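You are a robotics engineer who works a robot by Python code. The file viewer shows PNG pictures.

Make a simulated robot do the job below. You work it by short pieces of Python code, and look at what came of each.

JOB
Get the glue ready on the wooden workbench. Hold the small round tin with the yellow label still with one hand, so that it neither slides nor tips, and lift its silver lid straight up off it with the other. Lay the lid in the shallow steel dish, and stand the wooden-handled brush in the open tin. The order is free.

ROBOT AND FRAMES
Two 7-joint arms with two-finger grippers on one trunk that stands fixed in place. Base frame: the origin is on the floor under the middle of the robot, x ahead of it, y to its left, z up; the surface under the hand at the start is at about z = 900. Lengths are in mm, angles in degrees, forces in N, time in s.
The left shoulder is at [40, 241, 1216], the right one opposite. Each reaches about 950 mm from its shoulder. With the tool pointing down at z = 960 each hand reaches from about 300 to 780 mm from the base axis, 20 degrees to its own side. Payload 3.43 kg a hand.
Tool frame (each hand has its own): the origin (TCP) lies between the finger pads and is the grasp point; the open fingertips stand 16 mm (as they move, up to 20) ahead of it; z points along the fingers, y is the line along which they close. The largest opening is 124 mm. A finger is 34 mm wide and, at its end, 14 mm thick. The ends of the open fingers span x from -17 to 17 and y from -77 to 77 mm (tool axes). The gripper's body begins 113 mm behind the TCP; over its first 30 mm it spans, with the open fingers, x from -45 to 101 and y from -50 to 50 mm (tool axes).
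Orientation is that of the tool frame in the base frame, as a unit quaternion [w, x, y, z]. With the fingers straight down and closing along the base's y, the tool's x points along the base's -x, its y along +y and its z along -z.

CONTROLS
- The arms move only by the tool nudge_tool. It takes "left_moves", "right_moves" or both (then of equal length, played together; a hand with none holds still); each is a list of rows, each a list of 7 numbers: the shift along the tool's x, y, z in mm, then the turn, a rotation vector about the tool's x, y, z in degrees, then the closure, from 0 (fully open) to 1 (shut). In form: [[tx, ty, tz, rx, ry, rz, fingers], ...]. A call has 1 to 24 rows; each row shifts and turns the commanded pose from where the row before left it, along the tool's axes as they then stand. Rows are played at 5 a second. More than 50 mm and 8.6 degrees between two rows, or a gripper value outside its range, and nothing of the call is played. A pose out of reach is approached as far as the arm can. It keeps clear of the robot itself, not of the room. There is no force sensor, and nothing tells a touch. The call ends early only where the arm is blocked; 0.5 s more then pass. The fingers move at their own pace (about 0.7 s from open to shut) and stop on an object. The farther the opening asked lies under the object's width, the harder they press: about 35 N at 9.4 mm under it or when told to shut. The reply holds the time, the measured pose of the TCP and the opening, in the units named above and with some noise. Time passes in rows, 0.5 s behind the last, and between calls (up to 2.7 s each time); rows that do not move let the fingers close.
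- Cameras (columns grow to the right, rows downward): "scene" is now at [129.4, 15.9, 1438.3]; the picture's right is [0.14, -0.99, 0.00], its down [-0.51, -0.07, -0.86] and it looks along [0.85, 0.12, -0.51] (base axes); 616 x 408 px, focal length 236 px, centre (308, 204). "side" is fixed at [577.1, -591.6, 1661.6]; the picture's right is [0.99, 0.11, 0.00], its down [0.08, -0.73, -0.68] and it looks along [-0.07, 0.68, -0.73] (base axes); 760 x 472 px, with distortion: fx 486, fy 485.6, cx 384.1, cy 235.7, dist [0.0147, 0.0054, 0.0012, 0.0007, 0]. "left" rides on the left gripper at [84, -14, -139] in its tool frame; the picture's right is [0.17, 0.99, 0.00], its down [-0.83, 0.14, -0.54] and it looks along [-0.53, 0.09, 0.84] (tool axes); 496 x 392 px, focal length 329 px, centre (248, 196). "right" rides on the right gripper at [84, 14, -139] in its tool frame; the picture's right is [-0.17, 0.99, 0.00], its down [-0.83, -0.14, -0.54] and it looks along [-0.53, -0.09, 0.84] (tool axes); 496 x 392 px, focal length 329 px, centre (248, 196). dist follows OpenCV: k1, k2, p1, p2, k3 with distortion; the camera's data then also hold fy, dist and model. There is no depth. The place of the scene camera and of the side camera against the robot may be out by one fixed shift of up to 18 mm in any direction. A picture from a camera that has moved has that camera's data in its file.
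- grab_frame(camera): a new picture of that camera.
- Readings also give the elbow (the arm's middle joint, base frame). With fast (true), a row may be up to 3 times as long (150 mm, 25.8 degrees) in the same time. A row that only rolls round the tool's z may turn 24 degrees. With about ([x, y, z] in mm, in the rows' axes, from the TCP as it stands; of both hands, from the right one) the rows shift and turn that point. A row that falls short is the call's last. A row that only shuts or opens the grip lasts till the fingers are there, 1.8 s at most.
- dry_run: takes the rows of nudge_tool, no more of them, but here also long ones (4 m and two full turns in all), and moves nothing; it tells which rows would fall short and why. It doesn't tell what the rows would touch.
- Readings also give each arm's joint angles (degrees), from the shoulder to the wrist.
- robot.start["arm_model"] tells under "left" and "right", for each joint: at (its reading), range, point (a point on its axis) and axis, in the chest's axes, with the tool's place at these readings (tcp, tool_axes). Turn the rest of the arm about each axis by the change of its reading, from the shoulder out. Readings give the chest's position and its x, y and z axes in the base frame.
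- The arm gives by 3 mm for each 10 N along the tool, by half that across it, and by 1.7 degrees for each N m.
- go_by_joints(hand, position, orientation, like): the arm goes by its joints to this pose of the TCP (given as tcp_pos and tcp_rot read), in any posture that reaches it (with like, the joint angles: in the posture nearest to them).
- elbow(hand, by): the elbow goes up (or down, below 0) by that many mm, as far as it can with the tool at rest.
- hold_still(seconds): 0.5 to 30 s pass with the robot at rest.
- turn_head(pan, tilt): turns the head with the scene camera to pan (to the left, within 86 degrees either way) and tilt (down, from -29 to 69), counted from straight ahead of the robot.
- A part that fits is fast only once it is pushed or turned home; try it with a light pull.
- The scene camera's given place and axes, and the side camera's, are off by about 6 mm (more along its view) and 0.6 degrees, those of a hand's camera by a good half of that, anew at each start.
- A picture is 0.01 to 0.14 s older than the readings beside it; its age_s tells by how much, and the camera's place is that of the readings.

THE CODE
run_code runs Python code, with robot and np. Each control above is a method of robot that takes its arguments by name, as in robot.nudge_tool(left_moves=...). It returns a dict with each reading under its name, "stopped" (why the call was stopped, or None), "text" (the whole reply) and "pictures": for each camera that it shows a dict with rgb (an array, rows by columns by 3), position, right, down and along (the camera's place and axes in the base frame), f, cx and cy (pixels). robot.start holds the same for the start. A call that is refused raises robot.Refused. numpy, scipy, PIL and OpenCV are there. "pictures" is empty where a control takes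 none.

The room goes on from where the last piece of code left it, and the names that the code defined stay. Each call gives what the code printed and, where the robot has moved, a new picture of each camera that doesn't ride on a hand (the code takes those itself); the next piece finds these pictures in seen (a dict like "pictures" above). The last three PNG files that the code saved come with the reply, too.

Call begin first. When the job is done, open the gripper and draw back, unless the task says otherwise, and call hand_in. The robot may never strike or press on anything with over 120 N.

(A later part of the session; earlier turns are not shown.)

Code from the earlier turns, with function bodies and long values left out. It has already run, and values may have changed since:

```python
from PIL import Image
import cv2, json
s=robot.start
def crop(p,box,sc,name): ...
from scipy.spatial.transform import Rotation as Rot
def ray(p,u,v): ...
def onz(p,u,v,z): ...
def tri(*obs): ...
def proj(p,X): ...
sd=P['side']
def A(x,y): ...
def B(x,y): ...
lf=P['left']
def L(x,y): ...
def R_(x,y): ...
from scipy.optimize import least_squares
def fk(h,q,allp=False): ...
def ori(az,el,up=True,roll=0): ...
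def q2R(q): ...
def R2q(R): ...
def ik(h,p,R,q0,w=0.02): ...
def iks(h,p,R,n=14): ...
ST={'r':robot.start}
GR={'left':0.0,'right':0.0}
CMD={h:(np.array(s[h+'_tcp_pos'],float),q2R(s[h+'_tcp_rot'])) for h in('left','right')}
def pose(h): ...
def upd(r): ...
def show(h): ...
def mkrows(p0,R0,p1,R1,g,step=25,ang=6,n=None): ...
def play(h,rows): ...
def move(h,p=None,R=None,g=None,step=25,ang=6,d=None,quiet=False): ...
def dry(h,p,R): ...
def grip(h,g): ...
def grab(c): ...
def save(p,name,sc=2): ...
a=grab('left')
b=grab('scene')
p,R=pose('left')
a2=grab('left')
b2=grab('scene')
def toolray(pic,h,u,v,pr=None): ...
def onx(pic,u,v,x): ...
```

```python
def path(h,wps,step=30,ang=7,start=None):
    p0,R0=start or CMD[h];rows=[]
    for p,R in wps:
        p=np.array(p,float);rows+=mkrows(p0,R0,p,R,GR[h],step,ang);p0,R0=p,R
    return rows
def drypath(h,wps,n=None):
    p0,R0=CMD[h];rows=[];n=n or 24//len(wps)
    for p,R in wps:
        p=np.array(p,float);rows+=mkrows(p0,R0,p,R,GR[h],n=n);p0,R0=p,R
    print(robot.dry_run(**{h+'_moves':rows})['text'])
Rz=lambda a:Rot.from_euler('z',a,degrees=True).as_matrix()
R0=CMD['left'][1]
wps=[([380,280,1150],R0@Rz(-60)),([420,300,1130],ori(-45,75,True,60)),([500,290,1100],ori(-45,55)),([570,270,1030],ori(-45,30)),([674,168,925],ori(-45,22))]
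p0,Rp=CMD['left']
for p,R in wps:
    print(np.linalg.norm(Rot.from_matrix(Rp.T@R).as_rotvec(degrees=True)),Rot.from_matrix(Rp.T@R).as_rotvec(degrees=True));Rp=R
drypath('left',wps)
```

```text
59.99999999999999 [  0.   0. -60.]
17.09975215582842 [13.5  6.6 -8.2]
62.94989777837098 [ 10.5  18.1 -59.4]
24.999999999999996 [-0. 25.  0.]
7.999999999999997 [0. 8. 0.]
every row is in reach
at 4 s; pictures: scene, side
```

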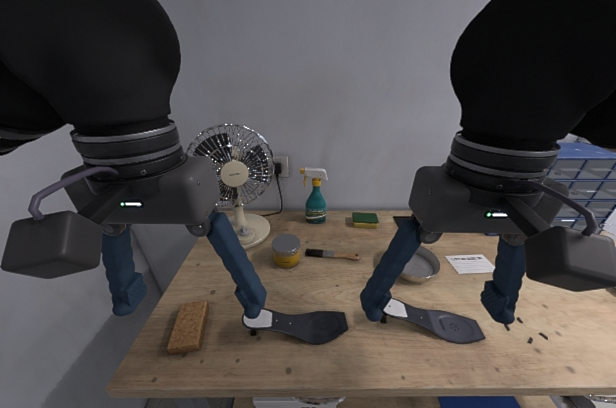

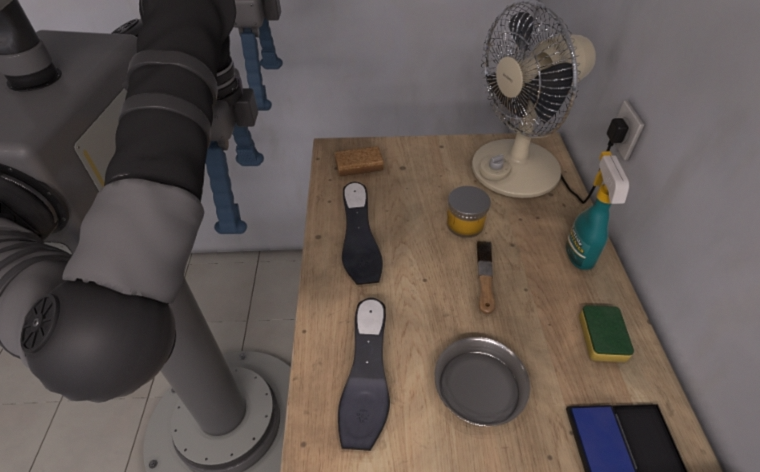

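```python
print('wall',onz(*L(812,190),0),onz(*L(872,5),0),onz(sd,250,252,0),'table corner',onz(*L(848,222),900),onz(sd,313,139,900))
move('left',[470,190,1080],ori(0,90,False))
V=[grab('left')]
move('left',[560,185,1030],ori(0,88,False))
V.append(grab('left'))
save(V[0],'a.png');save(V[1],'b.png')
```

```text
wall [386.7 882.   -0. ] [ 67.7 811.5   0. ] [-183.2  784.8    0. ] table corner [280.1 435.8 900. ] [277.  441.7 900. ]
left p [ 468.5  188.7 1078.9] err [-1.5 -1.3 -1.1] rerr [0.  0.  0.2] w 123.7 q [99.7, 45.4, -84.3, 111.7, -121.6, 123.0, -155.3] elb [316.3, 479.9, 1267.4] t 6.4
left p [ 558.6  185.7 1030.1] err [-1.4  0.7  0.1] rerr [0.2 0.3 0.2] w 123.7 q [95.5, 38.7, -88.4, 95.3, -124.6, 114.5, -161.3] elb [345.4, 446.7, 1244.8] t 8.0
at 8 s; pictures: scene, side, a.png, b.png
```

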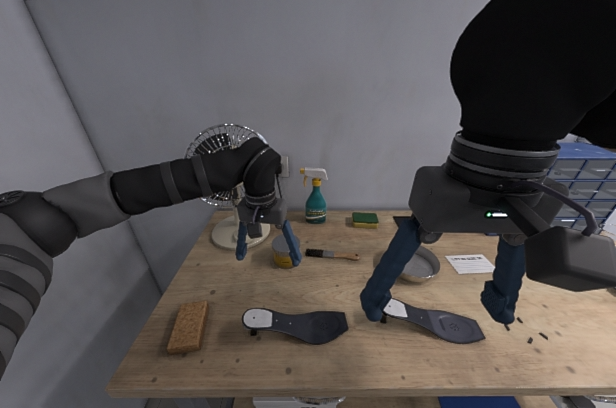

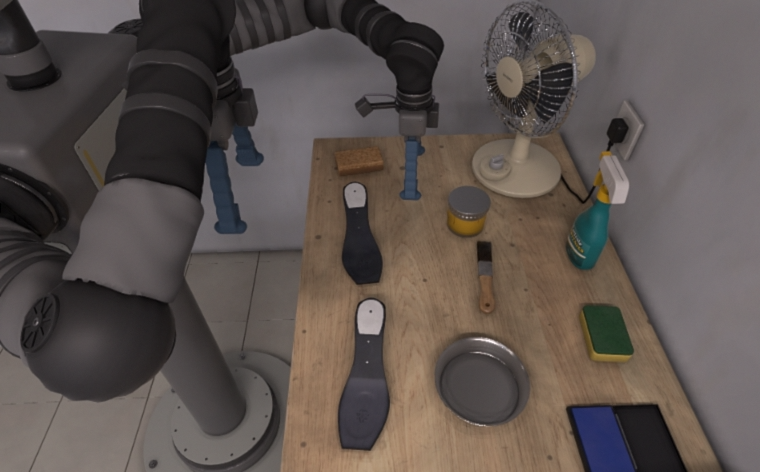

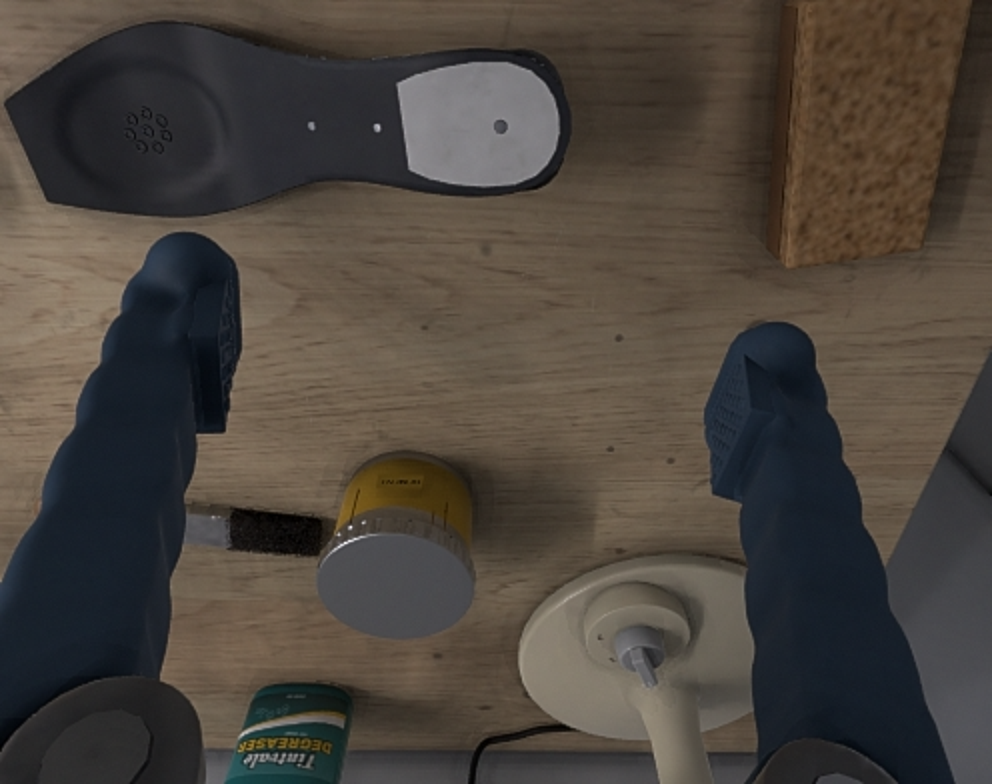

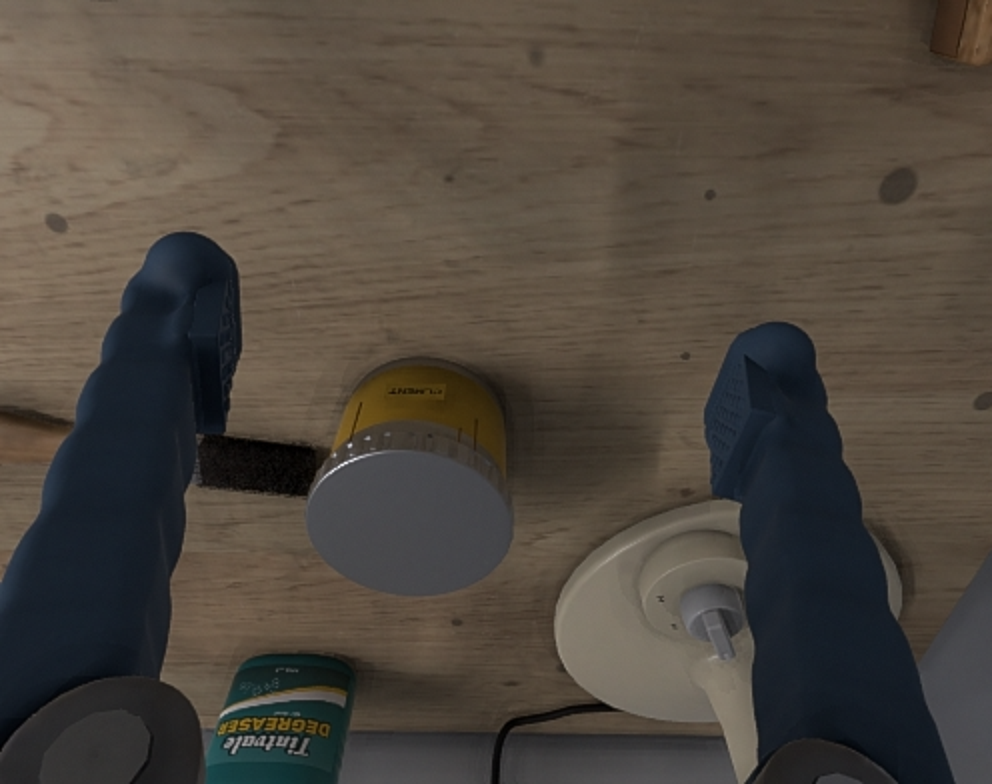

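```python
move('left',[470,230,1090],ori(-20,85,True,170))
move('left',[470,260,1100],ori(-35,75,True,85))
move('left',[520,250,1080],ori(-40,55))
V.append(grab('left'))
move('left',[600,210,1050],ori(-40,45))
V.append(grab('left'))
save(V[2],'a.png');save(V[3],'b.png')
```

```text
left p [ 471.   231.6 1090.4] err [1.  1.6 0.4] rerr [ 0.2 -0.2 -0. ] w 123.7 q [101.6, 53.4, -84.4, 115.6, -121.1, 118.9, -167.1] elb [275.2, 516.4, 1267.2] t 9.5
left p [ 469.1  259.8 1100.4] err [-0.9 -0.2  0.4] rerr [ 0.1 -0.   0.1] w 123.7 q [89.9, 62.7, -68.6, 120.9, -123.7, 116.0, -100.0] elb [233.4, 554.0, 1226.9] t 12.5
left p [ 519.   249.2 1079.4] err [-1.  -0.8 -0.6] rerr [0.1 0.1 0. ] w 123.7 q [65.1, 67.2, -49.0, 123.1, -122.7, 90.2, -14.2] elb [198.4, 570.6, 1166.3] t 15.9
left p [ 599.6  209.5 1052.2] err [-0.4 -0.5  2.2] rerr [-0.  -0.3  0.1] w 123.7 q [59.2, 57.8, -49.3, 113.9, -127.7, 76.3, -12.3] elb [234.2, 536.2, 1122.8] t 17.3
at 17 s; pictures: scene, side, a.png, b.png
```

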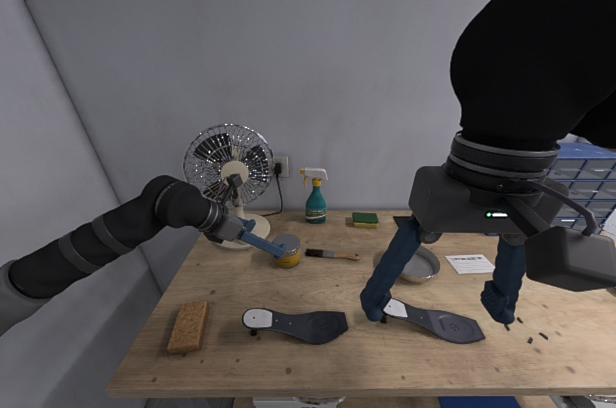

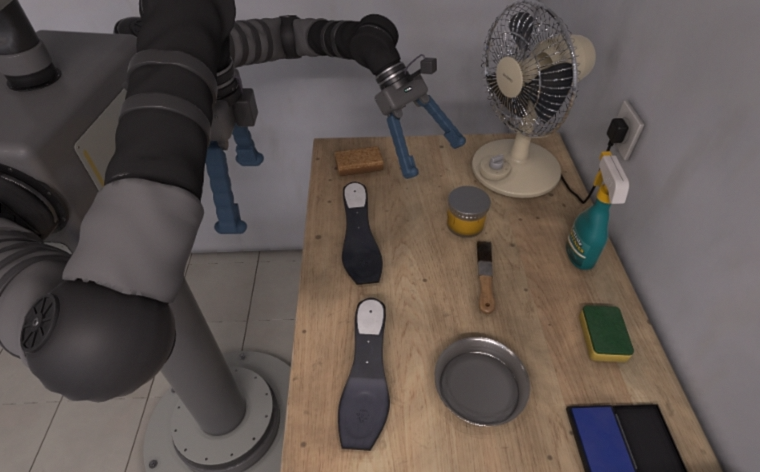

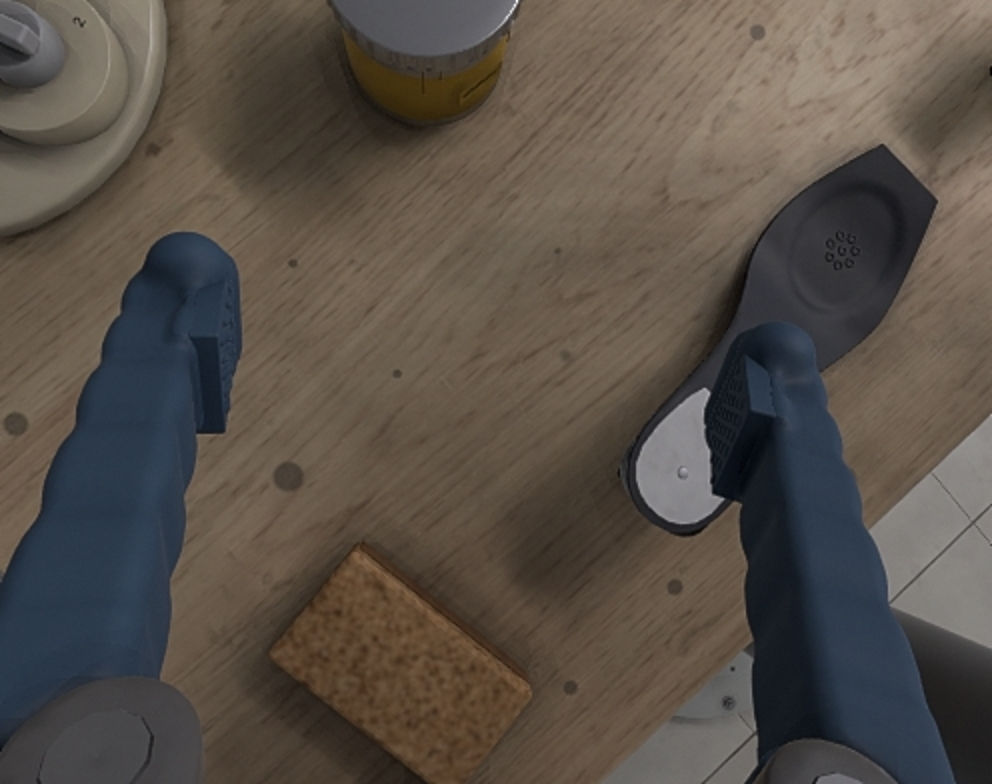

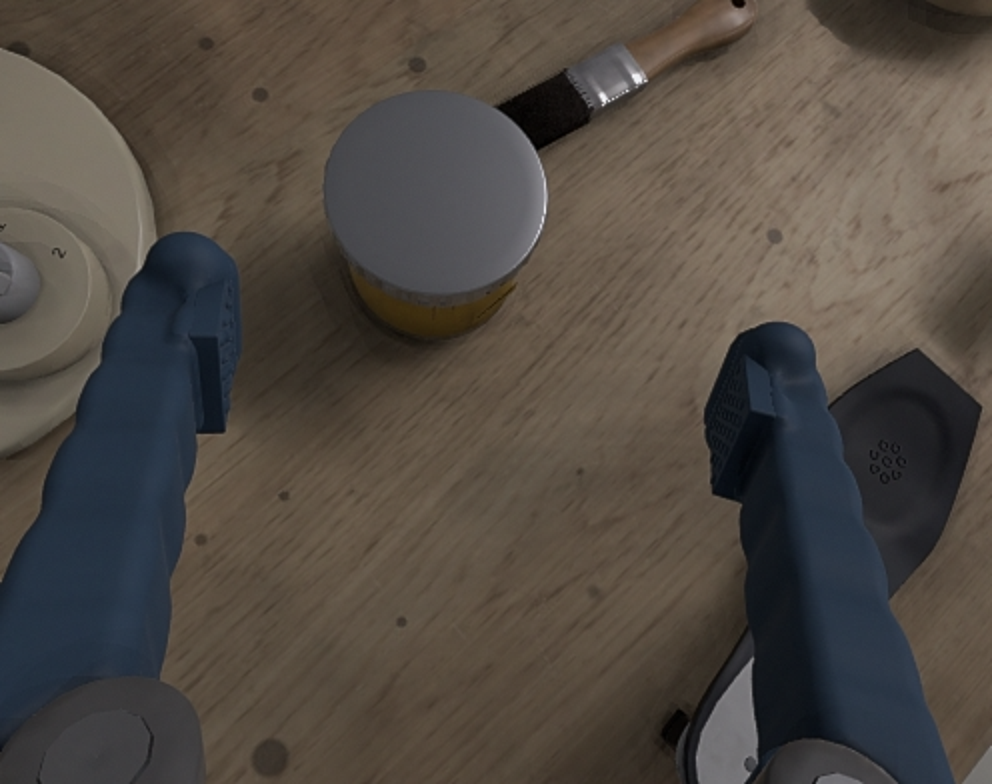

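```python
def adj(p,c):
    M=np.stack([p['right'],p['down'],p['along']],1).astype(float)
    M2=M@Rot.from_rotvec(c[:3],degrees=True).as_matrix()
    q=dict(p);q['position']=np.array(p['position'])+M@c[3:6];q['right'],q['down'],q['along']=M2.T;return q
VL=V+[lf]
K=[({1:(897,185),2:(288,476),3:(269,757),4:(599,454)},1),({0:(618,338),1:(709,195),2:(397,373),3:(401,622)},1),
({0:(610,449),1:(685,356),2:(292,263),3:(284,496)},1),({1:(56,223),2:(758,32),3:(774,236)},1),({0:(424,327),1:(449,178),2:(558,251),3:(580,471)},1),
({0:(437,656),1:(457,622),3:(260,94)},1),({2:(674,587),4:(499,247)},1),({2:(570,688),4:(602,259)},1),
({0:(500,127),2:(683,472),3:(749,764),4:(445,354)},0),({0:(148,130),2:(841,251),3:(887,461)},0)]
X0=[]
for ob,t in K:
    X,e=tri(*[(VL[i],u/2,v/2) for i,(u,v) in ob.items()]);X0.append(X);print(X,e)
def res(x):
    c=x[:6];zt=x[6];out=[c[:3]/0.4,c[3:]/3]
    for k,(ob,t) in enumerate(K):
        X=x[7+3*k:10+3*k]
        if t:out.append([(X[2]-zt)*3])
        for i,(u,v) in ob.items():out.append((proj(adj(VL[i],c),X)[0]-np.array([u,v])/2)/0.6)
    return np.concatenate(out)
r=least_squares(res,np.r_[np.zeros(6),900,np.ravel(X0)])
CL=r.x[:6];ZT=r.x[6];print(np.round(CL,2).tolist(),ZT,np.std(r.fun));KX=r.x[7:].reshape(-1,3);print(KX)
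```

```text
[530.2 349.5 887.4] [4.1, 2.9, 0.3, 2.1]
[546.6 274.3 882.8] [0.6, 2.4, 3.0, 1.0]
[626.6 290.7 881.2] [0.9, 2.1, 3.0, 1.3]
[607.5  -9.4 880. ] [1.5, 2.6, 1.6]
[558.1 162.9 882.2] [0.7, 2.2, 2.8, 1.5]
[781.2 201.1 934.4] [1.2, 2.5, 1.8]
[370.8 207.3 887.8] [0.6, 0.6]
[357.8 283.7 888.7] [1.0, 1.0]
[435.3 186.1 947.3] [1.9, 1.8, 0.8, 1.1]
[474.2  22.8 887.9] [2.0, 2.3, 2.1]
[1.55, -0.19, 0.41, -0.87, 8.12, 11.39] 879.0494365398666 3.1938805948061866
[[534.  348.4 879. ]
 [550.  272.8 879. ]
 [627.8 287.9 878.8]
 [608.   -5.4 879. ]
 [560.6 163.2 878.9]
 [826.2 196.9 880.2]
 [373.7 207.8 878.7]
 [361.5 283.9 878.8]
 [438.8 186.7 936.7]
 [476.7  22.4 877.9]]
at 17 s; pictures: none, as the robot has not moved
```

```python
K[5]=({0:(437,656),1:(457,622)},1)
X0=[tri(*[(VL[i],u/2,v/2) for i,(u,v) in ob.items()])[0] for ob,t in K]
r=least_squares(res,np.r_[np.zeros(6),900,np.ravel(X0)])
CL=r.x[:6];ZT=r.x[6];print(np.round(CL,2).tolist(),ZT,np.std(r.fun));KX=r.x[7:].reshape(-1,3);print(KX)
print(np.round(r.fun,1))
J=r.jac;print(np.round(np.sqrt(np.diag(np.linalg.inv(J.T@J)))[:7],2).tolist())
for v in VL:print(v['position'],v['along'].tolist(),v['age_s'])
```

```text
[-0.43, 0.05, 0.4, 3.13, 3.19, -4.69] 905.8842263108318 0.6523245561190941
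[[526.5 347.3 905.9]
 [541.6 273.7 905.9]
 [616.8 288.4 905.9]
 [596.3   8.3 905.9]
 [551.6 168.3 905.8]
 [835.  207.  905.9]
 [369.1 211.3 905.9]
 [356.8 285.7 905.9]
 [433.2 190.1 962.1]
 [470.1  35.1 908.4]]
[-1.1  0.1  1.   1.   1.1 -1.6 -0.1 -0.4  0.9  0.7 -0.  -0.4  0.9 -0.2
 -0.7 -0.1  0.7  1.   0.1 -0.8  0.7 -0.2 -0.3 -0.4 -0.   0.3  1.2 -0.2
 -1.   1.2 -0.1 -1.1 -0.   0.2 -0.4 -0.5 -0.5 -0.  -0.4 -0.2 -0.1 -0.
  1.3 -0.2 -0.8  0.3 -0.2 -0.5  0.5 -0.   0.4  1.1 -0.3 -0.9 -0.   0.4
 -0.5  0.9 -0.   0.2  0.  -0.7  0.8 -0.6  0.5  0.3  0.1 -0.2  0.5 -0.4
  0.6 -0.7 -1.3  0.7  0.4  0.3 -1.2  1.1]
[0.13, 0.1, 0.12, 0.85, 0.72, 1.89, 2.8]
[ 383.7  176.1 1215.9] [0.5316, 0.0879, -0.8424] 0.038
[ 470.2  171.7 1166.1] [0.5579, 0.087, -0.8253] 0.043
[ 518.6  269.3 1241. ] [-0.0167, -0.0985, -0.995] 0.051
[ 578.5  244.9 1208.8] [0.1061, -0.2065, -0.9727] 0.022
[ 207.2  156.2 1354.3] [0.517, 0.1519, -0.8424] 0.024
at 17 s; pictures: none, as the robot has not moved
```

```python
VA=[adj(v,CL) for v in VL]
E={0:[(317,575),(475,590),(400,638),(400,534),(345,622),(450,622)],1:[(306,515),(514,520),(415,596),(405,450),(340,572),(485,571)],3:[(324,190),(547,198),(432,91),(440,294),(356,120),(514,122),(355,262),(515,266)],2:[(430,57),(335,5),(517,5),(370,40)]}
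def rc(x):
    return [np.hypot(*(onz(VA[i],u/2,v/2,x[2])[:2]-x[:2]))-x[3] for i in E for u,v in E[i]]
r=least_squares(rc,[674,168,968,43]);print(r.x,np.round(r.fun,1));TIN=r.x.copy()
def circ(c,z,rad,n=48):
    t=np.linspace(0,2*np.pi,n,endpoint=False);return np.stack([c[0]+rad*np.cos(t),c[1]+rad*np.sin(t),np.full(n,z)],1)
def overlay(p,pts,box,scl,name,gam=1.0):
    im=np.array(Image.fromarray(p['rgb']).crop(box).resize(((box[2]-box[0])*scl,(box[3]-box[1])*scl),Image.BICUBIC))
    im=(255*(im/255.)**gam).astype(np.uint8)
    cols=[(255,0,0),(0,255,0),(0,200,255),(255,0,255),(255,255,0)]
    for k,X in enumerate(pts):
        for u,v in proj(p,X):
            cv2.circle(im,(int((u-box[0])*scl),int((v-box[1])*scl)),2,cols[k%5],-1)
    Image.fromarray(im).save(name)
pts=[circ(TIN,TIN[2],TIN[3]),circ(TIN,TIN[2]-16,TIN[3]),circ(TIN,ZT,TIN[3]-2)]
overlay(VA[1],pts,(135,165,275,310),6,'a.png',0.7)
overlay(VA[0],pts,(140,215,260,330),7,'b.png',0.7)
overlay(VA[2],pts,(150,0,280,80),7,'c.png',0.7)
```

```text
[676.5 170.9 977.4  42.8] [-0.1  1.2 -1.   0.1 -1.7 -2.6  0.1  1.1  2.7 -1.4  1.2 -0.6 -0.   0.5
 -0.1 -0.4 -0.6  0.8  0.4 -0.2 -0.   0.4 -0.1  0.3]
at 17 s; pictures: a.png, b.png, c.png
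```

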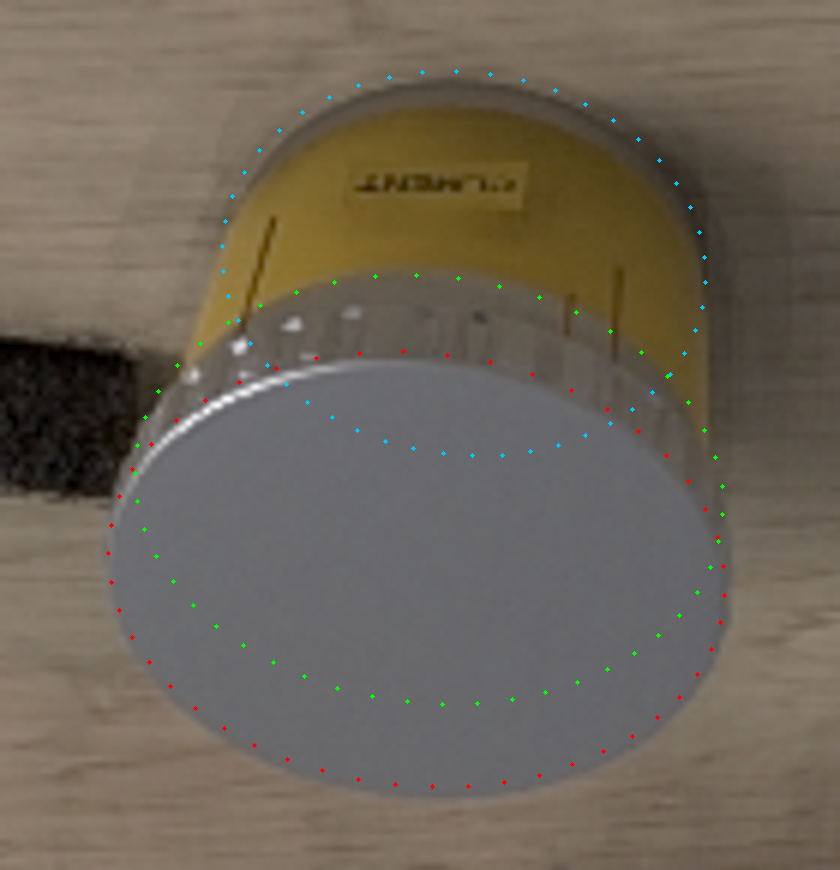

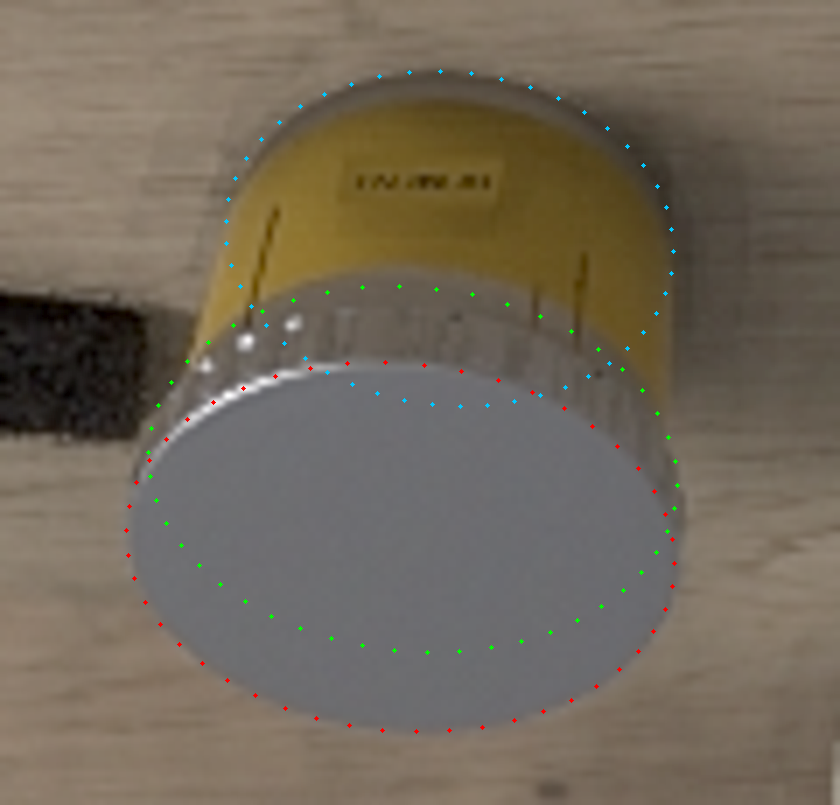

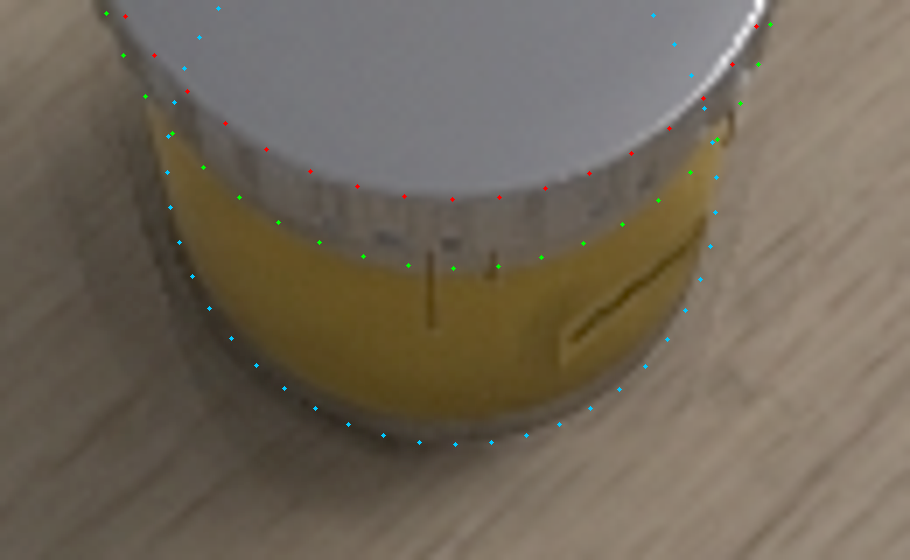

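```python
def look(h,t=0.6):
    upd(robot.hold_still(seconds=t));return grab(h)
W=[look('left')]
RL=ori(-55,25)
G=np.array([677,171,933.])
move('left',[600,240,1040],ori(-50,32));W.append(look('left'))
move('left',G-110*RL[:,2]+[0,0,15],RL,step=15,ang=4);W.append(look('left'))
show('left')
for i,n in enumerate('abc'):overlay(adj(W[i],CL),pts,(0,0,496,392),2,n+'.png',0.8)
```

```text
left p [ 600.9  239.5 1041. ] err [ 0.9 -0.5  1. ] rerr [-0.  -0.1  0.2] w 123.7 q [44.1, 63.9, -39.4, 109.3, -102.6, 55.2, -34.8] elb [183.0, 562.4, 1105.1] t 19.2
left p [619.  253.1 995.4] err [-0.8  0.4  0.9] rerr [-0.1  0.   0.2] w 123.7 q [35.7, 59.4, -35.2, 98.2, -85.7, 51.3, -60.0] elb [178.4, 546.6, 1064.0] t 21.1
left p [619.1 253.  995.4] err [-0.7  0.3  0.9] rerr [-0.1 -0.1  0.1] w 123.7 q [35.7, 59.4, -35.3, 98.2, -85.8, 51.2, -59.9] elb [178.4, 546.6, 1064.0] t 21.7
at 22 s; pictures: scene, side, a.png, b.png, c.png
```

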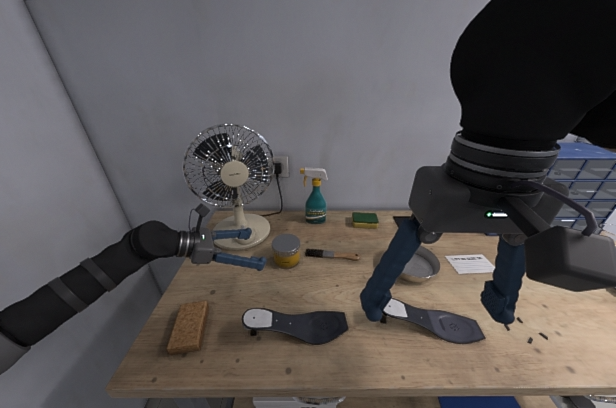

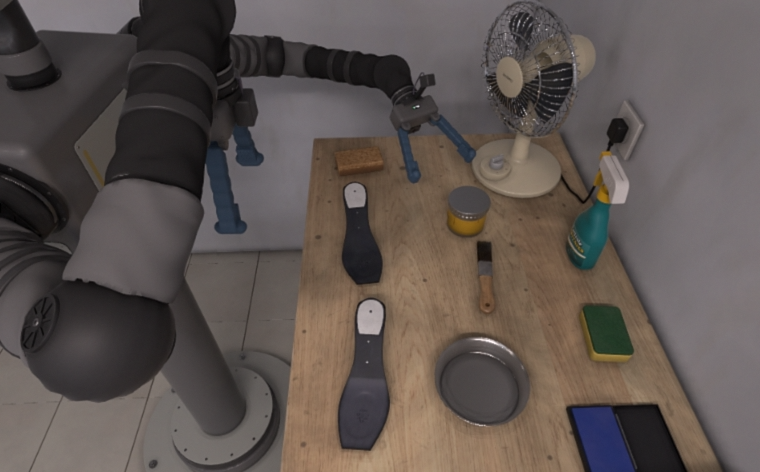

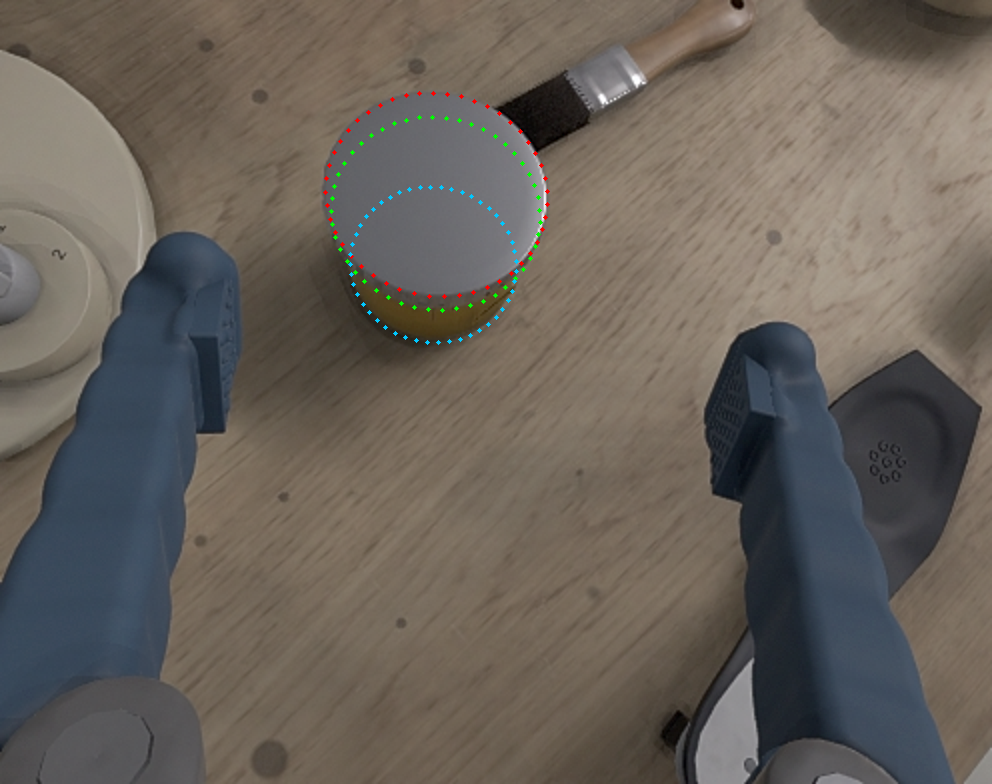

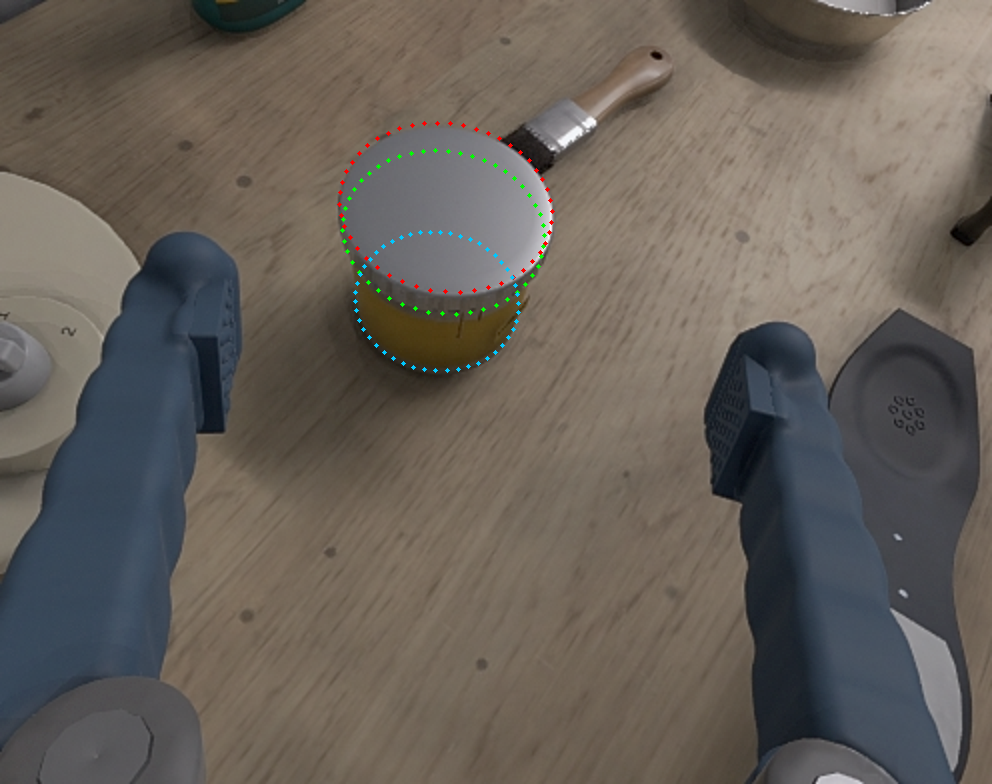

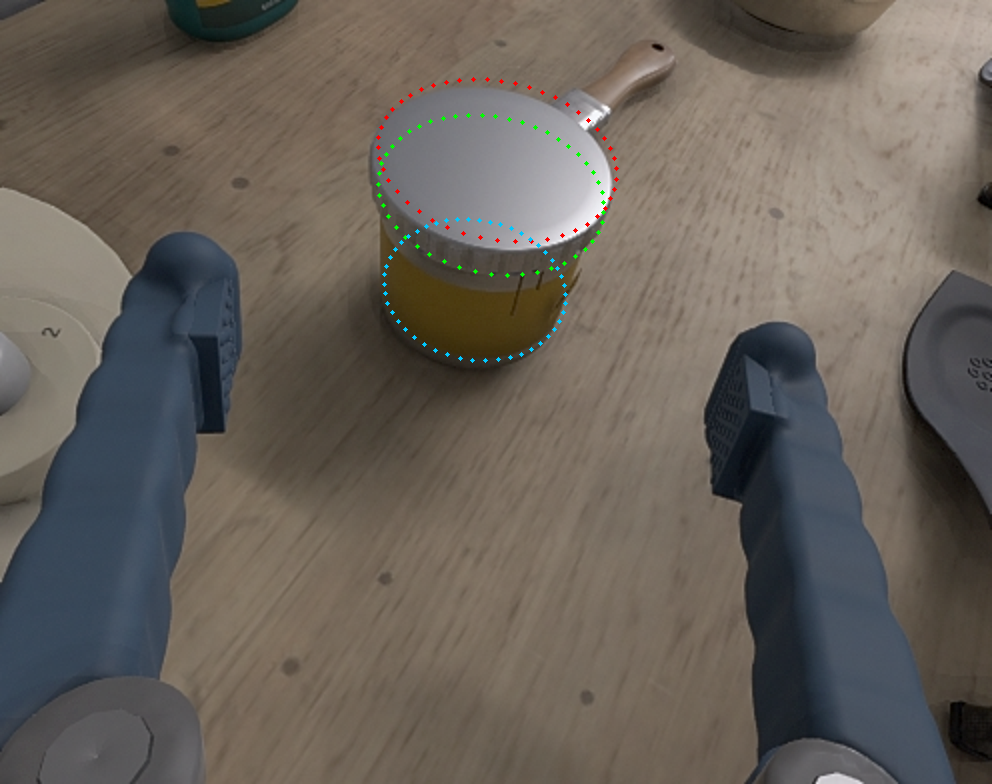

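```python
VL=V+[lf]+W
K=[({1:(897,185),2:(288,476),3:(269,757),4:(599,454),5:(269,758)},1),({0:(618,338),1:(709,195),2:(397,373),3:(401,622),5:(401,623),6:(481,664),7:(587,697)},1),
({0:(610,449),1:(685,356),2:(292,263),3:(284,496),5:(283,497),6:(330,552),7:(385,578)},1),({1:(56,223),2:(758,32),3:(774,236),5:(774,237),6:(742,237),7:(776,213)},1),({0:(424,327),1:(449,178),2:(558,251),3:(580,471),5:(580,472),6:(626,474)},1),
({0:(437,656),1:(457,622),5:(206,45),6:(185,146),7:(171,150)},1),({2:(674,587),4:(499,247)},1),({2:(570,688),4:(602,259)},1),
({0:(500,127),2:(683,472),3:(749,764),4:(445,354)},0),({0:(148,130),2:(841,251),3:(887,461),5:(886,462),6:(907,414)},0),
({5:(260,96),6:(244,182),7:(240,183)},1),({0:(670,461),1:(984,401),5:(201,541),6:(246,616),7:(291,666)},1),({5:(737,4),6:(656,55),7:(657,47)},0)]
E.update({5:[(324,192),(547,200),(432,92),(440,295)],6:[(338,203),(554,216),(438,123),(455,294)],7:[(370,157),(613,182),(476,85),(508,249)]})
nv=len(VL);nk=len(K)
def res2(x):
    c=x[:6];zt=x[6];T=x[7:11];out=[c[:3]/0.35,c[3:]/2.5]
    pv=x[11+3*nk:].reshape(nv,6);out+= [pv[:,:3].ravel()/0.1,pv[:,3:].ravel()/0.8]
    cams=[adj(VL[i],c+pv[i]) for i in range(nv)]
    for k,(ob,t) in enumerate(K):
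        X=x[11+3*k:14+3*k]
        if t:out.append([(X[2]-zt)*3])
        for i,(u,v) in ob.items():out.append((proj(cams[i],X)[0]+0.0-np.array([u,v])/2)/0.5)
    out.append(np.array([np.hypot(*(onz(cams[i],u/2,v/2,T[2])[:2]-T[:2]))-T[3] for i in E for u,v in E[i]])/0.7)
    return np.concatenate(out)
X0=[tri(*[(VL[i],u/2,v/2) for i,(u,v) in ob.items()])[0] for ob,t in K]
r=least_squares(res2,np.r_[np.zeros(6),900,TIN,np.ravel(X0),np.zeros(nv*6)])
CL=r.x[:6];ZT=r.x[6];TIN=r.x[7:11];print(np.round(CL,2).tolist(),ZT,TIN,np.std(r.fun));KX=r.x[11:11+3*nk].reshape(-1,3);print(KX)
print(np.round(r.x[11+3*nk:].reshape(nv,6),2).tolist())
J=r.jac;print(np.round(np.sqrt(np.diag(np.linalg.inv(J.T@J)))[:11],2).tolist())
pts=[circ(TIN,TIN[2],TIN[3]),circ(TIN,TIN[2]-12,TIN[3]),circ(TIN,ZT,TIN[3]-2)]
overlay(adj(W[2],CL),pts,(170,30,320,200),6,'a.png',0.7)
```

```text
[0.78, -0.97, -2.1, 10.01, 10.27, 4.37] 916.141955033305 [670.5 175.  979.6  41. ] 12.037893649511336
[[523.6 331.2 914.5]
 [537.5 267.4 913.4]
 [607.9 284.5 912.5]
 [599.9  18.2 915.8]
 [551.7 168.2 915.7]
 [819.5 216.5 913.2]
 [378.3 201.5 915.7]
 [364.  270.8 915.8]
 [439.  185.8 967.1]
 [479.2  35.8 912.8]
 [781.8 210.1 915.8]
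 [599.9 332.1 929. ]
 [712.8 -24.4 934.5]]
[[-0.14, 0.67, -0.0, -3.17, 0.98, -2.56], [0.11, -1.38, -0.03, 0.86, -4.56, 14.05], [0.16, 0.51, 0.18, 2.45, -2.66, 3.28], [0.12, 0.33, 0.27, -1.12, 1.43, 0.34], [-0.48, -0.42, 0.08, -2.42, 3.52, 1.93], [-0.03, 0.15, -0.33, -0.54, 2.4, -2.96], [0.0, -0.05, -0.18, 1.08, 0.45, -5.93], [0.32, 0.11, -0.15, 3.88, -0.51, -7.7]]
[0.1, 0.08, 0.19, 0.67, 0.66, 1.65, 1.68, 1.13, 0.71, 1.58, 0.26]
at 22 s; pictures: a.png
```

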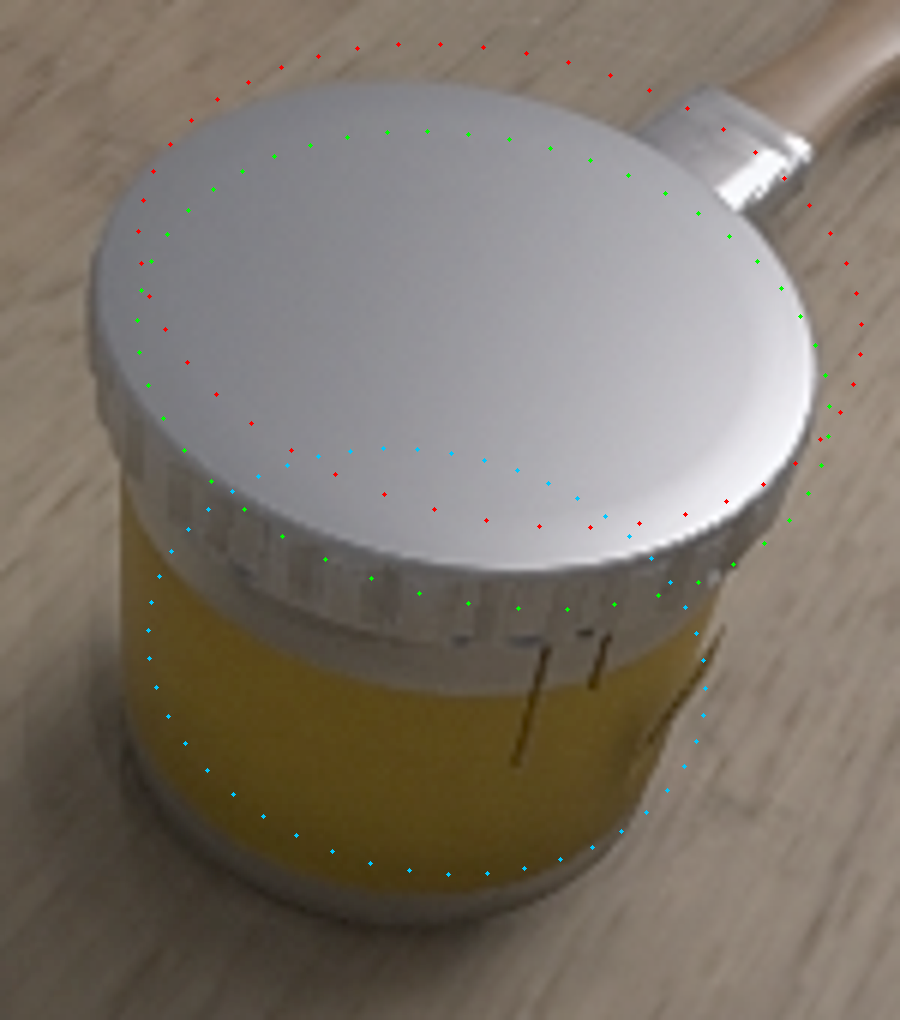

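```python
K[11]=({0:(670,461),5:(201,541),6:(246,616),7:(291,666)},1)
X0=[tri(*[(VL[i],u/2,v/2) for i,(u,v) in ob.items()])[0] for ob,t in K]
r=least_squares(res2,np.r_[np.zeros(6),900,676,171,975,43,np.ravel(X0),np.zeros(nv*6)],loss='soft_l1')
CL=r.x[:6];ZT=r.x[6];TIN=r.x[7:11];print(np.round(CL,2).tolist(),ZT,TIN,np.std(r.fun),np.abs(r.fun).max());KX=r.x[11:11+3*nk].reshape(-1,3);print(KX)
print(np.round(r.x[11+3*nk:].reshape(nv,6),2).tolist())
J=r.jac;print(np.round(np.sqrt(np.diag(np.linalg.inv(J.T@J)))[:11],2).tolist())
pts=[circ(TIN,TIN[2],TIN[3]),circ(TIN,TIN[2]-12,TIN[3]),circ(TIN,ZT,TIN[3]-2)]
overlay(adj(W[2],CL),pts,(170,30,320,200),6,'a.png',0.7)
```

```text
[-0.23, -0.07, 0.13, 2.73, 2.59, 0.83] 899.0401753622634 [678.9 170.8 973.   42.9] 0.5729220651487028 3.42435764886053
[[528.3 346.8 899. ]
 [543.7 273.1 899.1]
 [619.3 288.1 899.1]
 [599.6   6.4 899. ]
 [554.3 167.2 899. ]
 [838.5 206.7 899.1]
 [371.  209.6 899. ]
 [358.3 284.  899.1]
 [435.5 188.9 956. ]
 [473.2  32.4 901. ]
 [800.1 197.7 899. ]
 [622.  327.1 899.1]
 [717.5 -49.  914.4]]
[[-0.08, 0.0, -0.03, 0.07, 0.68, -1.62], [0.01, -0.0, 0.06, -0.03, -0.17, 0.34], [0.02, 0.03, 0.02, 0.31, -0.46, 0.31], [-0.02, -0.09, 0.03, -0.33, 0.12, -0.17], [0.02, 0.01, 0.01, 0.14, -0.11, -0.0], [-0.04, 0.04, -0.05, 0.04, 0.27, 0.06], [0.01, -0.05, -0.0, -0.62, 0.2, 0.12], [0.06, 0.03, -0.02, 0.59, -0.23, 0.2]]
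[0.11, 0.09, 0.21, 0.78, 0.79, 1.84, 1.98, 1.33, 0.81, 1.81, 0.31]
at 22 s; pictures: a.png
```

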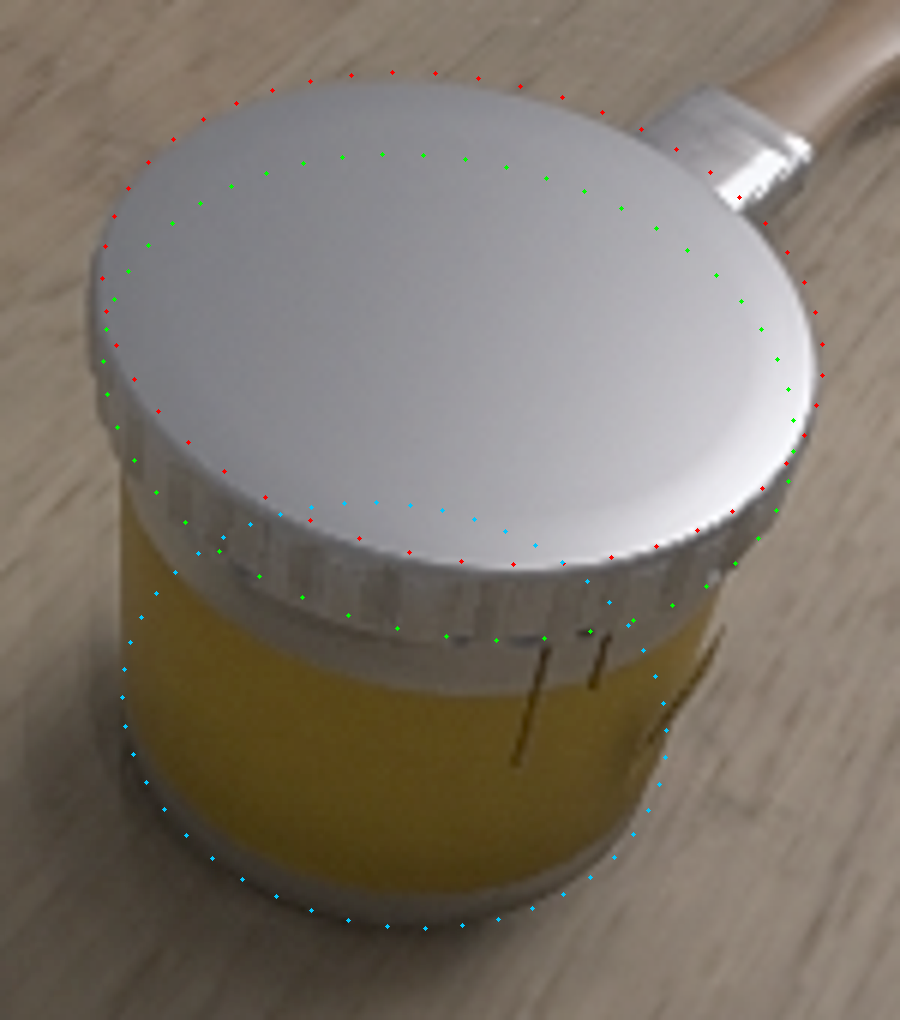

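```python
G=np.array([679,171,930.])
move('left',G-55*RL[:,2],RL,step=12)
a=look('left');overlay(adj(a,CL),pts,(0,0,496,392),2,'a.png',0.7)
move('left',G-8*RL[:,2],RL,step=8)
b=look('left');overlay(adj(b,CL),pts,(0,0,496,392),2,'b.png',0.7);show('left')
c=grab('side');crop(c,(380,90,540,270),5,'c.png')
```

```text
left p [650.7 211.  954.6] err [ 0.3 -0.8  1.4] rerr [-0.1  0.1  0.1] w 123.7 q [38.5, 51.0, -40.0, 92.1, -90.7, 49.0, -59.6] elb [211.0, 512.0, 1038.4] t 23.4
left p [674.9 176.4 934.7] err [ 0.1 -0.5  1.3] rerr [-0.1 -0.1  0.1] w 123.7 q [41.2, 45.0, -43.1, 87.2, -94.0, 47.6, -58.8] elb [238.0, 486.0, 1025.2] t 25.7
left p [674.9 176.1 934.8] err [ 0.1 -0.8  1.4] rerr [-0.   0.   0.3] w 123.7 q [41.2, 45.0, -43.1, 87.2, -94.1, 47.5, -58.7] elb [238.0, 486.0, 1025.2] t 26.3
at 26 s; pictures: scene, side, a.png, b.png, c.png
```

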